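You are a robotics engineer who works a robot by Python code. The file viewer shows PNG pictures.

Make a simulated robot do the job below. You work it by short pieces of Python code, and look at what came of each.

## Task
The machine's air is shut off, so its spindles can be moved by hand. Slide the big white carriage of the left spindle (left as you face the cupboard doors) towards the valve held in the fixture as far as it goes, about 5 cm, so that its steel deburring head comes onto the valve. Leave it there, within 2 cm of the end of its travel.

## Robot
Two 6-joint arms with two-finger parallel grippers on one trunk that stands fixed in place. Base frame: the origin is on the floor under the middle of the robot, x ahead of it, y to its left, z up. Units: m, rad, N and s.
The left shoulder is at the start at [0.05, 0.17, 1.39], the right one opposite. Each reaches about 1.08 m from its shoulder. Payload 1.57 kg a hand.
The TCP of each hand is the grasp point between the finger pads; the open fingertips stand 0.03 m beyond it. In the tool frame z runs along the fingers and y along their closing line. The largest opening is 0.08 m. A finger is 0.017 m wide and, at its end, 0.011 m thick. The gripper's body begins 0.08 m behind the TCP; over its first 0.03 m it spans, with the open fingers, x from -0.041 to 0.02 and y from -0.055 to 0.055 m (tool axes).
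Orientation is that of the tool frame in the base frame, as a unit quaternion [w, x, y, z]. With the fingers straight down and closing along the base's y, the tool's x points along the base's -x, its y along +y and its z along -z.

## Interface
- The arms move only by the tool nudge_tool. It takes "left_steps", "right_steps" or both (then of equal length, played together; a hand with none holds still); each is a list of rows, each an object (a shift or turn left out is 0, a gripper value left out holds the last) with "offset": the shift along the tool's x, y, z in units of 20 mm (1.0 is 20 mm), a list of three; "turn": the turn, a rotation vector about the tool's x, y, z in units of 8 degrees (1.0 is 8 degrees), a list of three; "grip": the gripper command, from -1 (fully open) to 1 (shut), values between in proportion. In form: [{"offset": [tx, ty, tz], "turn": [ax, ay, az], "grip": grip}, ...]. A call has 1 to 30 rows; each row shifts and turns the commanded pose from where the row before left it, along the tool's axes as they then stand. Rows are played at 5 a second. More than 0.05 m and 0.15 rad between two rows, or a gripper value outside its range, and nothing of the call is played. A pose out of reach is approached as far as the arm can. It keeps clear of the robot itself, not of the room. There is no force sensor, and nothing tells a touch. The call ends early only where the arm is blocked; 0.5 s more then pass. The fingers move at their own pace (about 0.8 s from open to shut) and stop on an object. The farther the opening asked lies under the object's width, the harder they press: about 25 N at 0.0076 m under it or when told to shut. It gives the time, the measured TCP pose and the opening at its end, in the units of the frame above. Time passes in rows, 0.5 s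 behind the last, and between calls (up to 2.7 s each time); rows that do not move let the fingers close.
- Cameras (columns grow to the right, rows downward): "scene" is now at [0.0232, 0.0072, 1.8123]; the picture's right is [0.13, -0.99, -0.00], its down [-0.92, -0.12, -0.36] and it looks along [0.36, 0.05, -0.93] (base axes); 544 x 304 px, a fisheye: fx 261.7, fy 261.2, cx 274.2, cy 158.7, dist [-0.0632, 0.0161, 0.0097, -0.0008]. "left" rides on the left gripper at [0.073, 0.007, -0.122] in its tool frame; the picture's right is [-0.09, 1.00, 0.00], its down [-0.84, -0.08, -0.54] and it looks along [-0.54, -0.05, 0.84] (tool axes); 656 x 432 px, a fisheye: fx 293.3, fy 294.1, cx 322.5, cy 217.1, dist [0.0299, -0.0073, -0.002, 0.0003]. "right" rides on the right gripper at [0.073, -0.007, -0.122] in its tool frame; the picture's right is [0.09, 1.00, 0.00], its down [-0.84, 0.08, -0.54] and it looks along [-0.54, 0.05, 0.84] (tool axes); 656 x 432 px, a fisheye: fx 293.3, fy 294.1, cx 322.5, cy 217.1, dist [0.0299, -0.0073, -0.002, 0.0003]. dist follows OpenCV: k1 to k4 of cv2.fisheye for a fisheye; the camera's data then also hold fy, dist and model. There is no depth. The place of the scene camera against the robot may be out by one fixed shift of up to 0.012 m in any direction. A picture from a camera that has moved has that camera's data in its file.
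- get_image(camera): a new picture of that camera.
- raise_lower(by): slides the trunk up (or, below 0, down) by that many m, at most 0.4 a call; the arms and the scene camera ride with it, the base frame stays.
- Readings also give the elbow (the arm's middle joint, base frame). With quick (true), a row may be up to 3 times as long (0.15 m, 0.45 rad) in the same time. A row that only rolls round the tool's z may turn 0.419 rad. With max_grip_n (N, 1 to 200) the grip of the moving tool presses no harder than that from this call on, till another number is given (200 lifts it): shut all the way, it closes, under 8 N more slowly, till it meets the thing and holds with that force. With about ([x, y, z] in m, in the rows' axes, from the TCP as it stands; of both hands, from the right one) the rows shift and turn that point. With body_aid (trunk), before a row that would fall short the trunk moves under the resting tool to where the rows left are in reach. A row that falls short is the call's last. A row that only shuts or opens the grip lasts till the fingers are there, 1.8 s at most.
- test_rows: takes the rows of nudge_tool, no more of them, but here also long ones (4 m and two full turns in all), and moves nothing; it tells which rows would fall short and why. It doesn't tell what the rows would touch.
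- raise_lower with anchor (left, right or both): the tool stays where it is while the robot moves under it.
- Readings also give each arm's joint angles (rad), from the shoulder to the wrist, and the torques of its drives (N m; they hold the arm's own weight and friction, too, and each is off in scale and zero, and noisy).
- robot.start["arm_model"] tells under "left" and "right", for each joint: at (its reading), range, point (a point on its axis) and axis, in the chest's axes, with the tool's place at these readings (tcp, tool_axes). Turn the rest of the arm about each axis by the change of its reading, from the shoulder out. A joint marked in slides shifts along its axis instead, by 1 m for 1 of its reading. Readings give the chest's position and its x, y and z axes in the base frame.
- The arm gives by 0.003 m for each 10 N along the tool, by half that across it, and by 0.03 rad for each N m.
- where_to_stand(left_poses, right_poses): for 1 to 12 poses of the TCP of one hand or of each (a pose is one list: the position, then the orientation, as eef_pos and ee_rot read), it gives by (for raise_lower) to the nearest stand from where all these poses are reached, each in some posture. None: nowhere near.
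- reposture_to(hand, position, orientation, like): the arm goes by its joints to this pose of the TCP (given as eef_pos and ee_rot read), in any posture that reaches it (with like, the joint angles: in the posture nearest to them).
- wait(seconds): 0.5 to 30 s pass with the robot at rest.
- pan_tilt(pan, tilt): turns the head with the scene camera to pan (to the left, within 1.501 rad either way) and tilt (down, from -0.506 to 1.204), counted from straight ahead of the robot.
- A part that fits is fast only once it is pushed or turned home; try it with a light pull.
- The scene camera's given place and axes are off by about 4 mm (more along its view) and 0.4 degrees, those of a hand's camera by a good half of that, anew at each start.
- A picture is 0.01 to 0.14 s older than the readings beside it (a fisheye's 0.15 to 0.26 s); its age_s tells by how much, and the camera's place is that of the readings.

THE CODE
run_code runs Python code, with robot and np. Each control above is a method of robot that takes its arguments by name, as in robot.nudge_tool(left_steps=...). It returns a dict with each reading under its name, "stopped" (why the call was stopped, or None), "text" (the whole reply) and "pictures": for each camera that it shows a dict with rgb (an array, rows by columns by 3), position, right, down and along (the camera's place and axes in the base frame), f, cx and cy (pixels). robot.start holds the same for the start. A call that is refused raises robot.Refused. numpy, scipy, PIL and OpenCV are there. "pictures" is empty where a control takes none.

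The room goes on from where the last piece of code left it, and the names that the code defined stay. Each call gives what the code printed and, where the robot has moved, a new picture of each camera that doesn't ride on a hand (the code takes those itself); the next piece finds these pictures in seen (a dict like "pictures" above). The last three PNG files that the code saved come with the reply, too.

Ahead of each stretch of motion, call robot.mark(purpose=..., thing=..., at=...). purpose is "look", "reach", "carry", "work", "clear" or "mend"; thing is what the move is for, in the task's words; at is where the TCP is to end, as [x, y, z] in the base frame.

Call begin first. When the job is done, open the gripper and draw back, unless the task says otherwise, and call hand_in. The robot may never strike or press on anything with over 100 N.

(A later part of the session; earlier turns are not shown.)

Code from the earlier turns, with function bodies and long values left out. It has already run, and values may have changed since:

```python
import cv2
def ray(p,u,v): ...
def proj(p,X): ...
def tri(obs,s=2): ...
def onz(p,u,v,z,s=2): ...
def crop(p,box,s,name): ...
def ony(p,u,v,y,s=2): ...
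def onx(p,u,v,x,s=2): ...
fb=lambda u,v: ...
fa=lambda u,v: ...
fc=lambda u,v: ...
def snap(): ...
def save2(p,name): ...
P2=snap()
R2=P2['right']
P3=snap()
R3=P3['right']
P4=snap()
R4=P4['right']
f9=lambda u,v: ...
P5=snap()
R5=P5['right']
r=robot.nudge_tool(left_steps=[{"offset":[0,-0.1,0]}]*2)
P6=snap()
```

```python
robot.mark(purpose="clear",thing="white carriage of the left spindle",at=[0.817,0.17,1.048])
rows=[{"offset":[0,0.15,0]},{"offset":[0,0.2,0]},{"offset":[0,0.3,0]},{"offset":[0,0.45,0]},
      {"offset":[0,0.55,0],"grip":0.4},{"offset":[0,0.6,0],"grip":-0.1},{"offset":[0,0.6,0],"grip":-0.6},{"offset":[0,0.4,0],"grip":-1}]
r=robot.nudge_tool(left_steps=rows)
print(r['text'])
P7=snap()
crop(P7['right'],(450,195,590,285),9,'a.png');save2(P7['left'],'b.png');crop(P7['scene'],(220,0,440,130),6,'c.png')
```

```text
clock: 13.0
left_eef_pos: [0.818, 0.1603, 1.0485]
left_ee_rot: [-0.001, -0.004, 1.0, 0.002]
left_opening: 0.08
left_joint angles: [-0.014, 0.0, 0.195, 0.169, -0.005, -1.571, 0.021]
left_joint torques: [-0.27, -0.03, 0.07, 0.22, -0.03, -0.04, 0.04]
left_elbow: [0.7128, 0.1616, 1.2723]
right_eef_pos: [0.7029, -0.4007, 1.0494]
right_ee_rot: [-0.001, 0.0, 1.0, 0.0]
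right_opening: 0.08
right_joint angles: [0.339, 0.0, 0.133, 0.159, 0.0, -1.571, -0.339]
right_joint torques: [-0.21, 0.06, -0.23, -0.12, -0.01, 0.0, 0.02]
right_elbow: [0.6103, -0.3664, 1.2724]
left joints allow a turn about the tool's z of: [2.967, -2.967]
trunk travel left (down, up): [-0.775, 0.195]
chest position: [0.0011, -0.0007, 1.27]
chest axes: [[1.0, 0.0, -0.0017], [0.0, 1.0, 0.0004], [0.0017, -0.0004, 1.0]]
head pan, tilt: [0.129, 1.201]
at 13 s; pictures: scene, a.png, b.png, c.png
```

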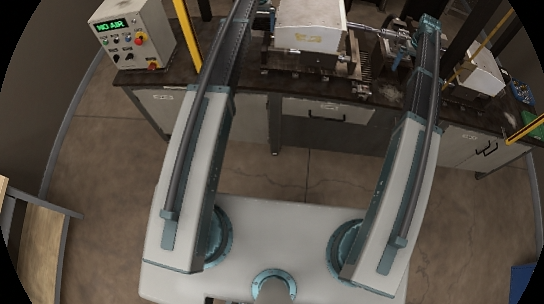

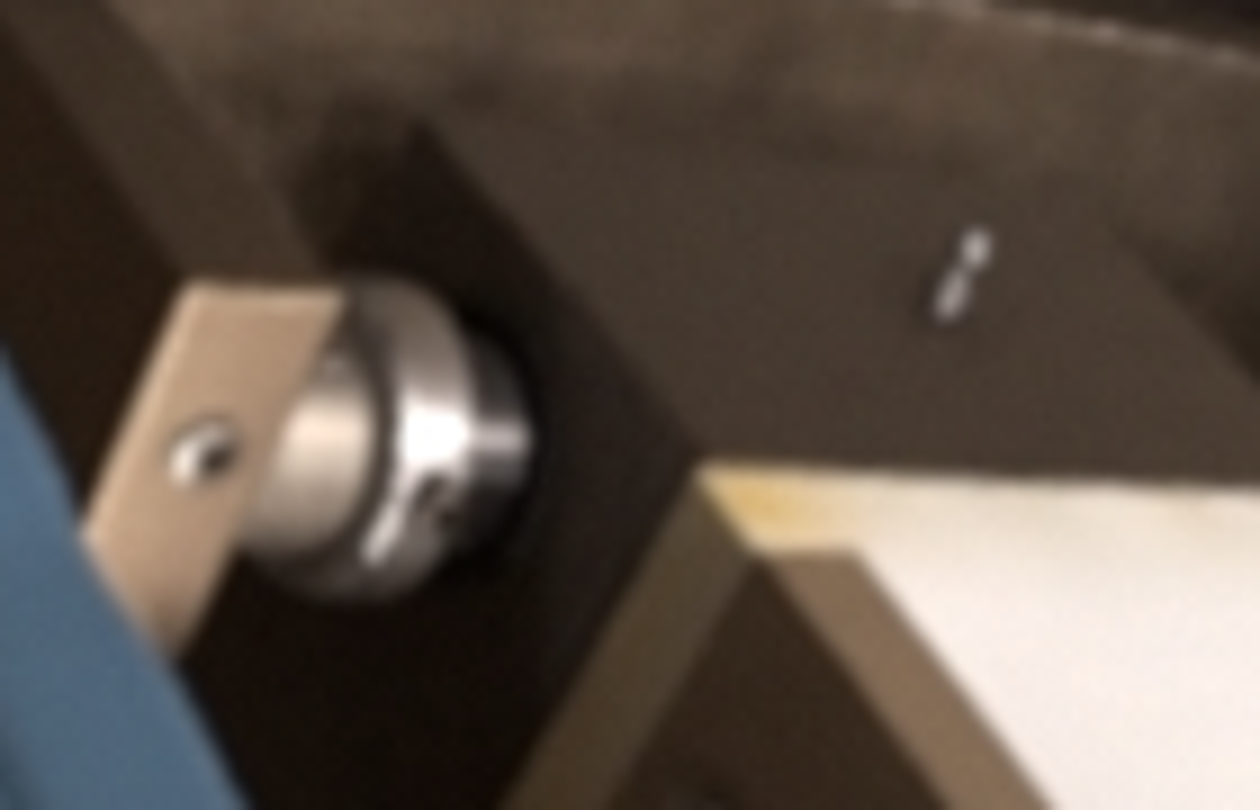

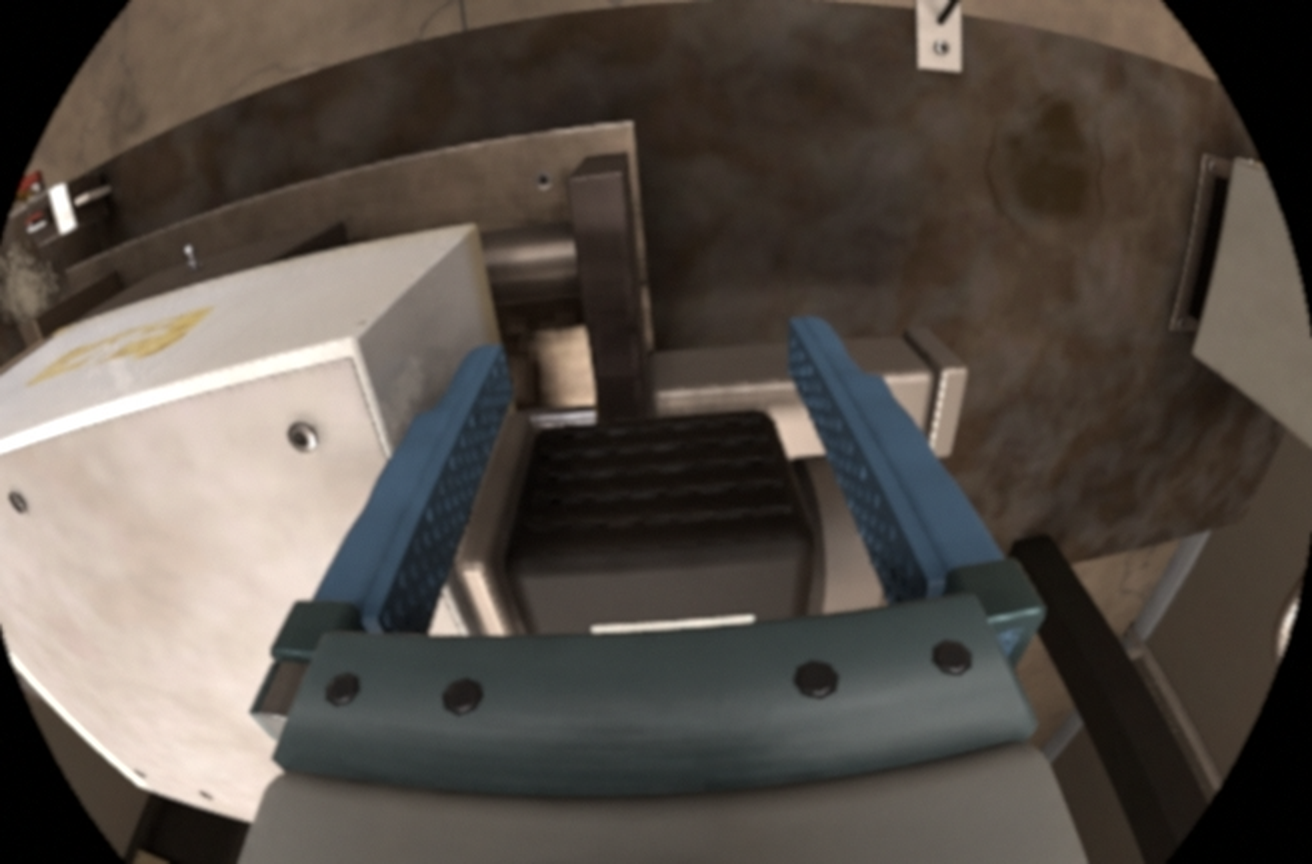

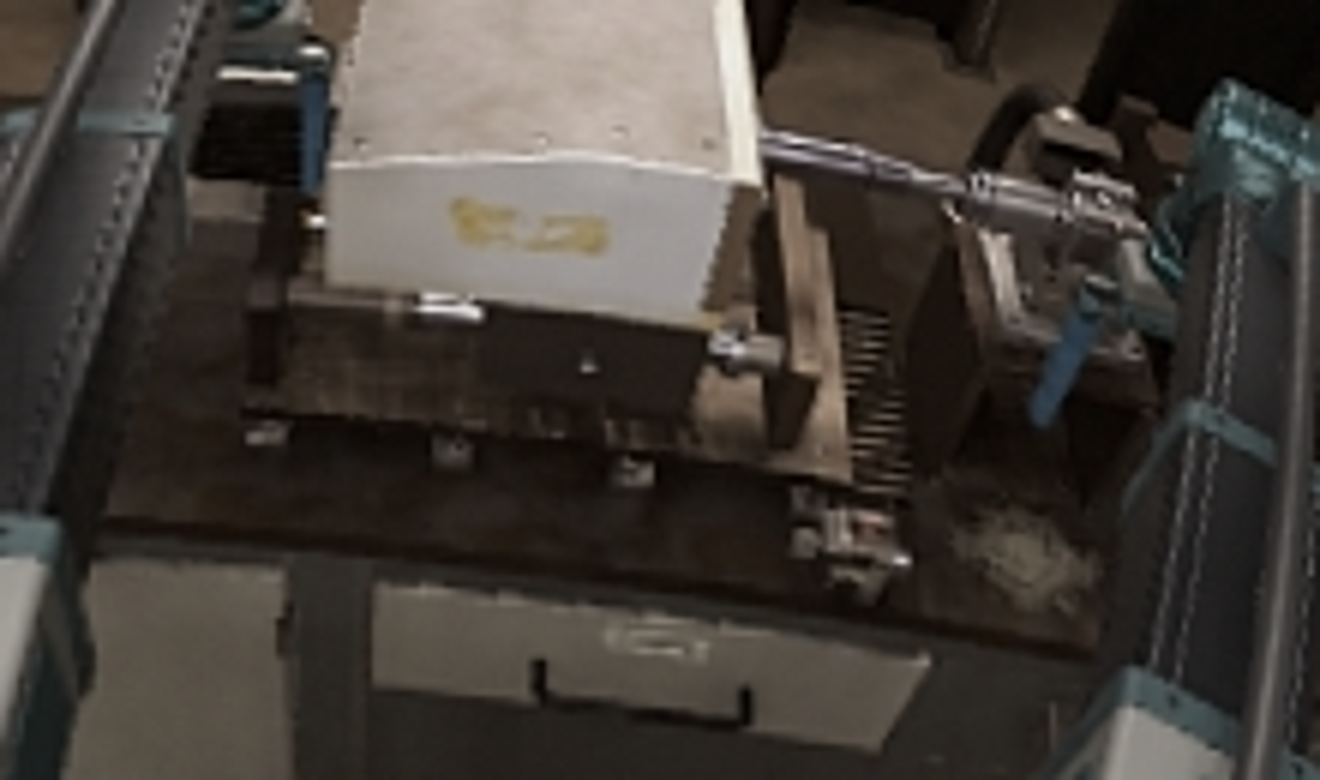

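```python
R6=P6['right'];R7=P7['right']
for nm,p,c,s in [('P2',R2,(872,440),(178,418)),('stop',R6,(604,460),(190,450)),('now',R7,(698,467),(203,455))]:
    a=onx(p,*f9(*c),0.79);b=onx(p,*f9(*s),0.81);print(nm,a,b,round(a[1]-b[1],4))
print('left cam corner', onz(P2['left'],560,210,0.95), onz(P7['left'],474,225,0.95))
robot.wait(seconds=4)
P8=snap()
def shift(a,b,box):
    x0,y0,x1,y1=box
    g=lambda p:cv2.cvtColor(p['rgb'],cv2.COLOR_RGB2GRAY)[y0:y1,x0:x1].astype(np.float32)
    w=np.eye(2,3,dtype=np.float32)
    _,w=cv2.findTransformECC(g(a),g(b),w,cv2.MOTION_TRANSLATION,(3,100,1e-6),None,3); return w[:,2]
print('carriage px',shift(P7['left'],P8['left'],(120,150,195,240)),'static px',shift(P7['left'],P8['left'],(255,50,335,105)))
crop(P8['right'],(450,195,590,285),9,'a.png')
```

```text
P2 [ 0.79   -0.1162  0.9394] [ 0.81   -0.2168  0.9152] 0.1006
stop [ 0.79   -0.1722  0.9492] [ 0.81   -0.2166  0.9241] 0.0444
now [ 0.79   -0.1553  0.9509] [ 0.81   -0.215   0.9262] 0.0597
left cam corner [0.783  0.1393 0.95  ] [0.7848 0.0978 0.95  ]
carriage px [ 0.3321098  -0.08943211] static px [ 0.09465757 -0.00293395]
at 17 s; pictures: scene, a.png
```

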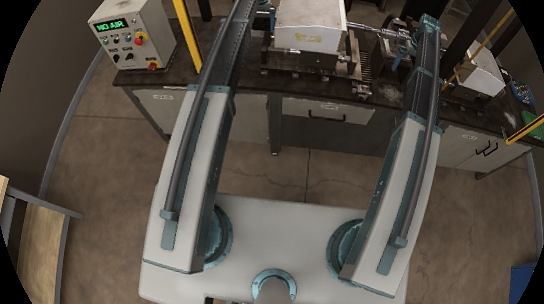

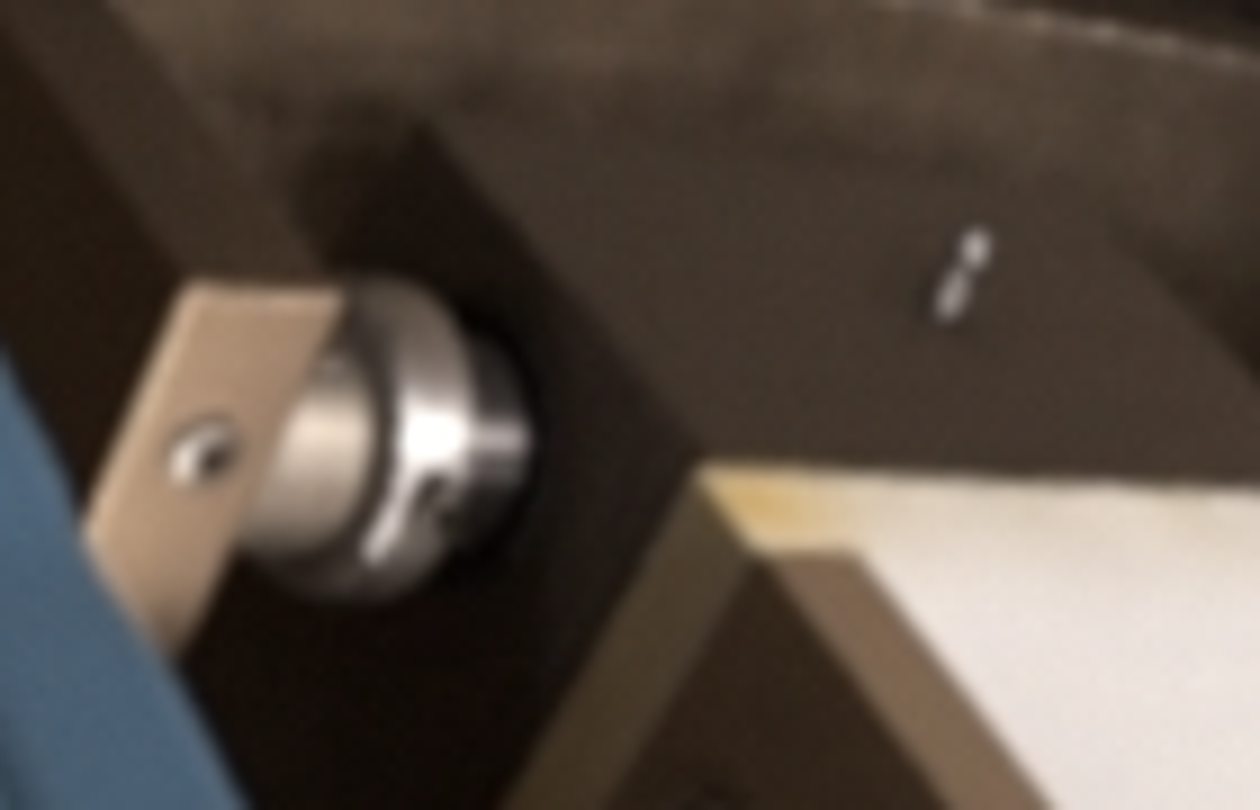

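```python
robot.mark(purpose="clear",thing="white carriage of the left spindle",at=[0.818,0.16,1.169])
r=robot.raise_lower(by=0.12)
print(r['text'])
P9=snap()
save2(P9['right'],'a.png');save2(P9['left'],'b.png');save2(P9['scene'],'c.png')
```

```text
clock: 19.0
left_eef_pos: [0.8182, 0.1599, 1.1678]
left_ee_rot: [-0.001, -0.004, 1.0, 0.002]
left_opening: 0.08
left_joint angles: [-0.014, 0.0, 0.195, 0.169, -0.005, -1.571, 0.021]
left_joint torques: [-0.14, -0.01, -0.54, -0.45, -0.01, -0.03, 0.03]
left_elbow: [0.7124, 0.1606, 1.3921]
right_eef_pos: [0.7042, -0.3999, 1.1674]
right_ee_rot: [-0.001, 0.0, 1.0, 0.0]
right_opening: 0.08
right_joint angles: [0.339, 0.0, 0.133, 0.159, 0.0, -1.571, -0.339]
right_joint torques: [0.39, 0.05, -0.39, -0.32, -0.01, 0.0, -0.01]
right_elbow: [0.6077, -0.3667, 1.3914]
trunk travel left (down, up): [-0.895, 0.075]
chest position: [0.0029, -0.0014, 1.3894]
chest axes: [[1.0, 0.0, -0.0018], [0.0, 1.0, 0.0004], [0.0018, -0.0004, 1.0]]
head pan, tilt: [0.129, 1.201]
at 19 s; pictures: scene, a.png, b.png, c.png
```

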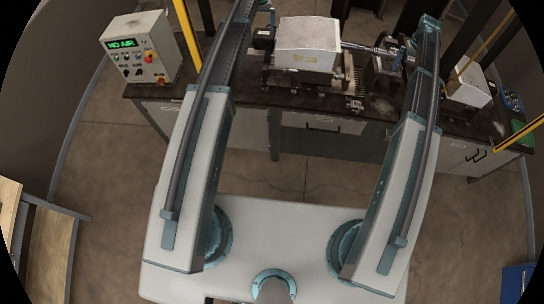

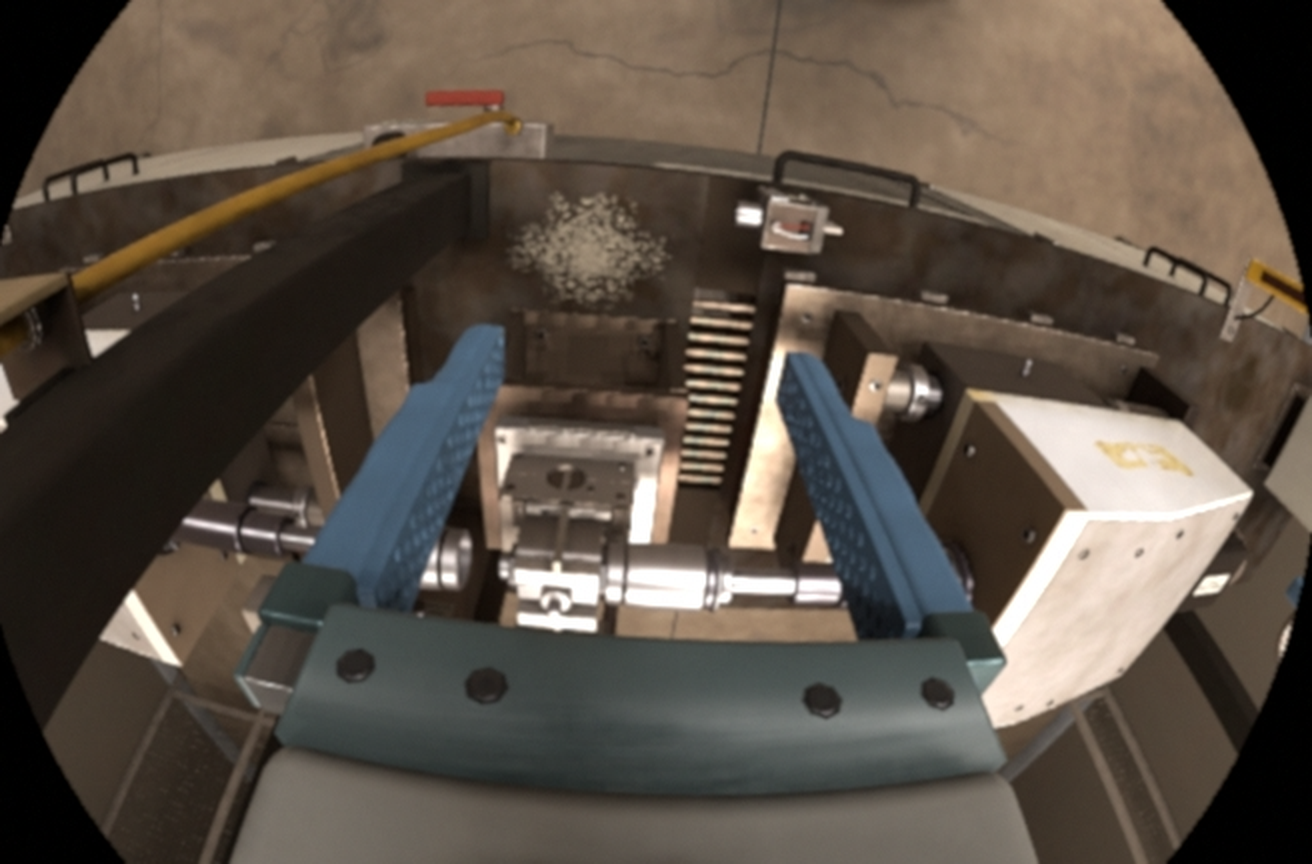

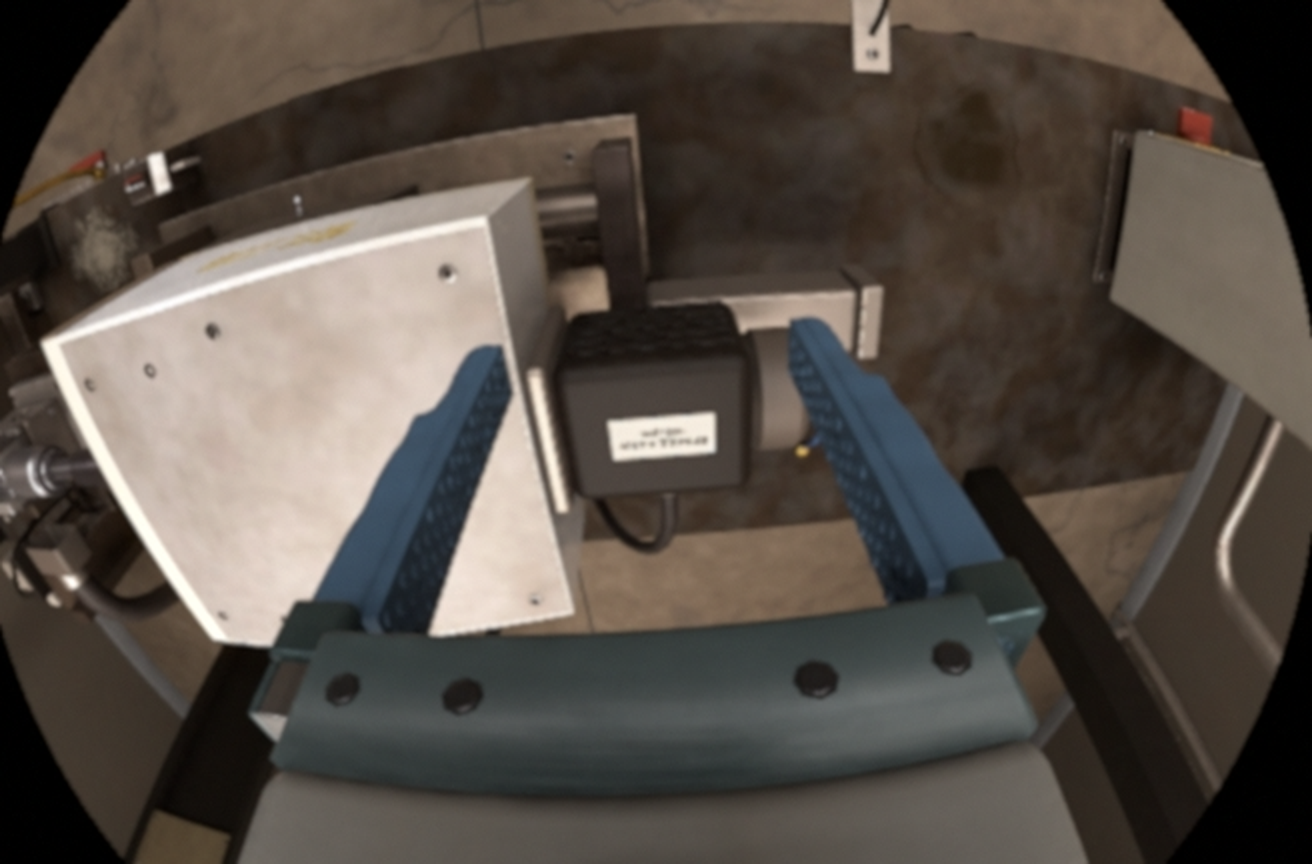

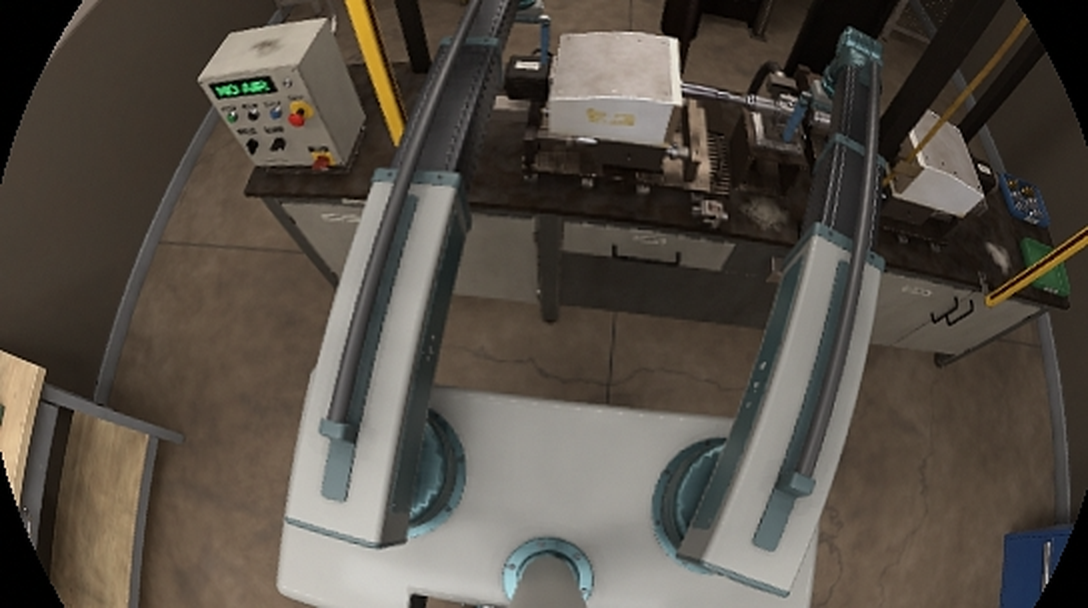

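Request:
hand_in()

```text
Handed in.
```

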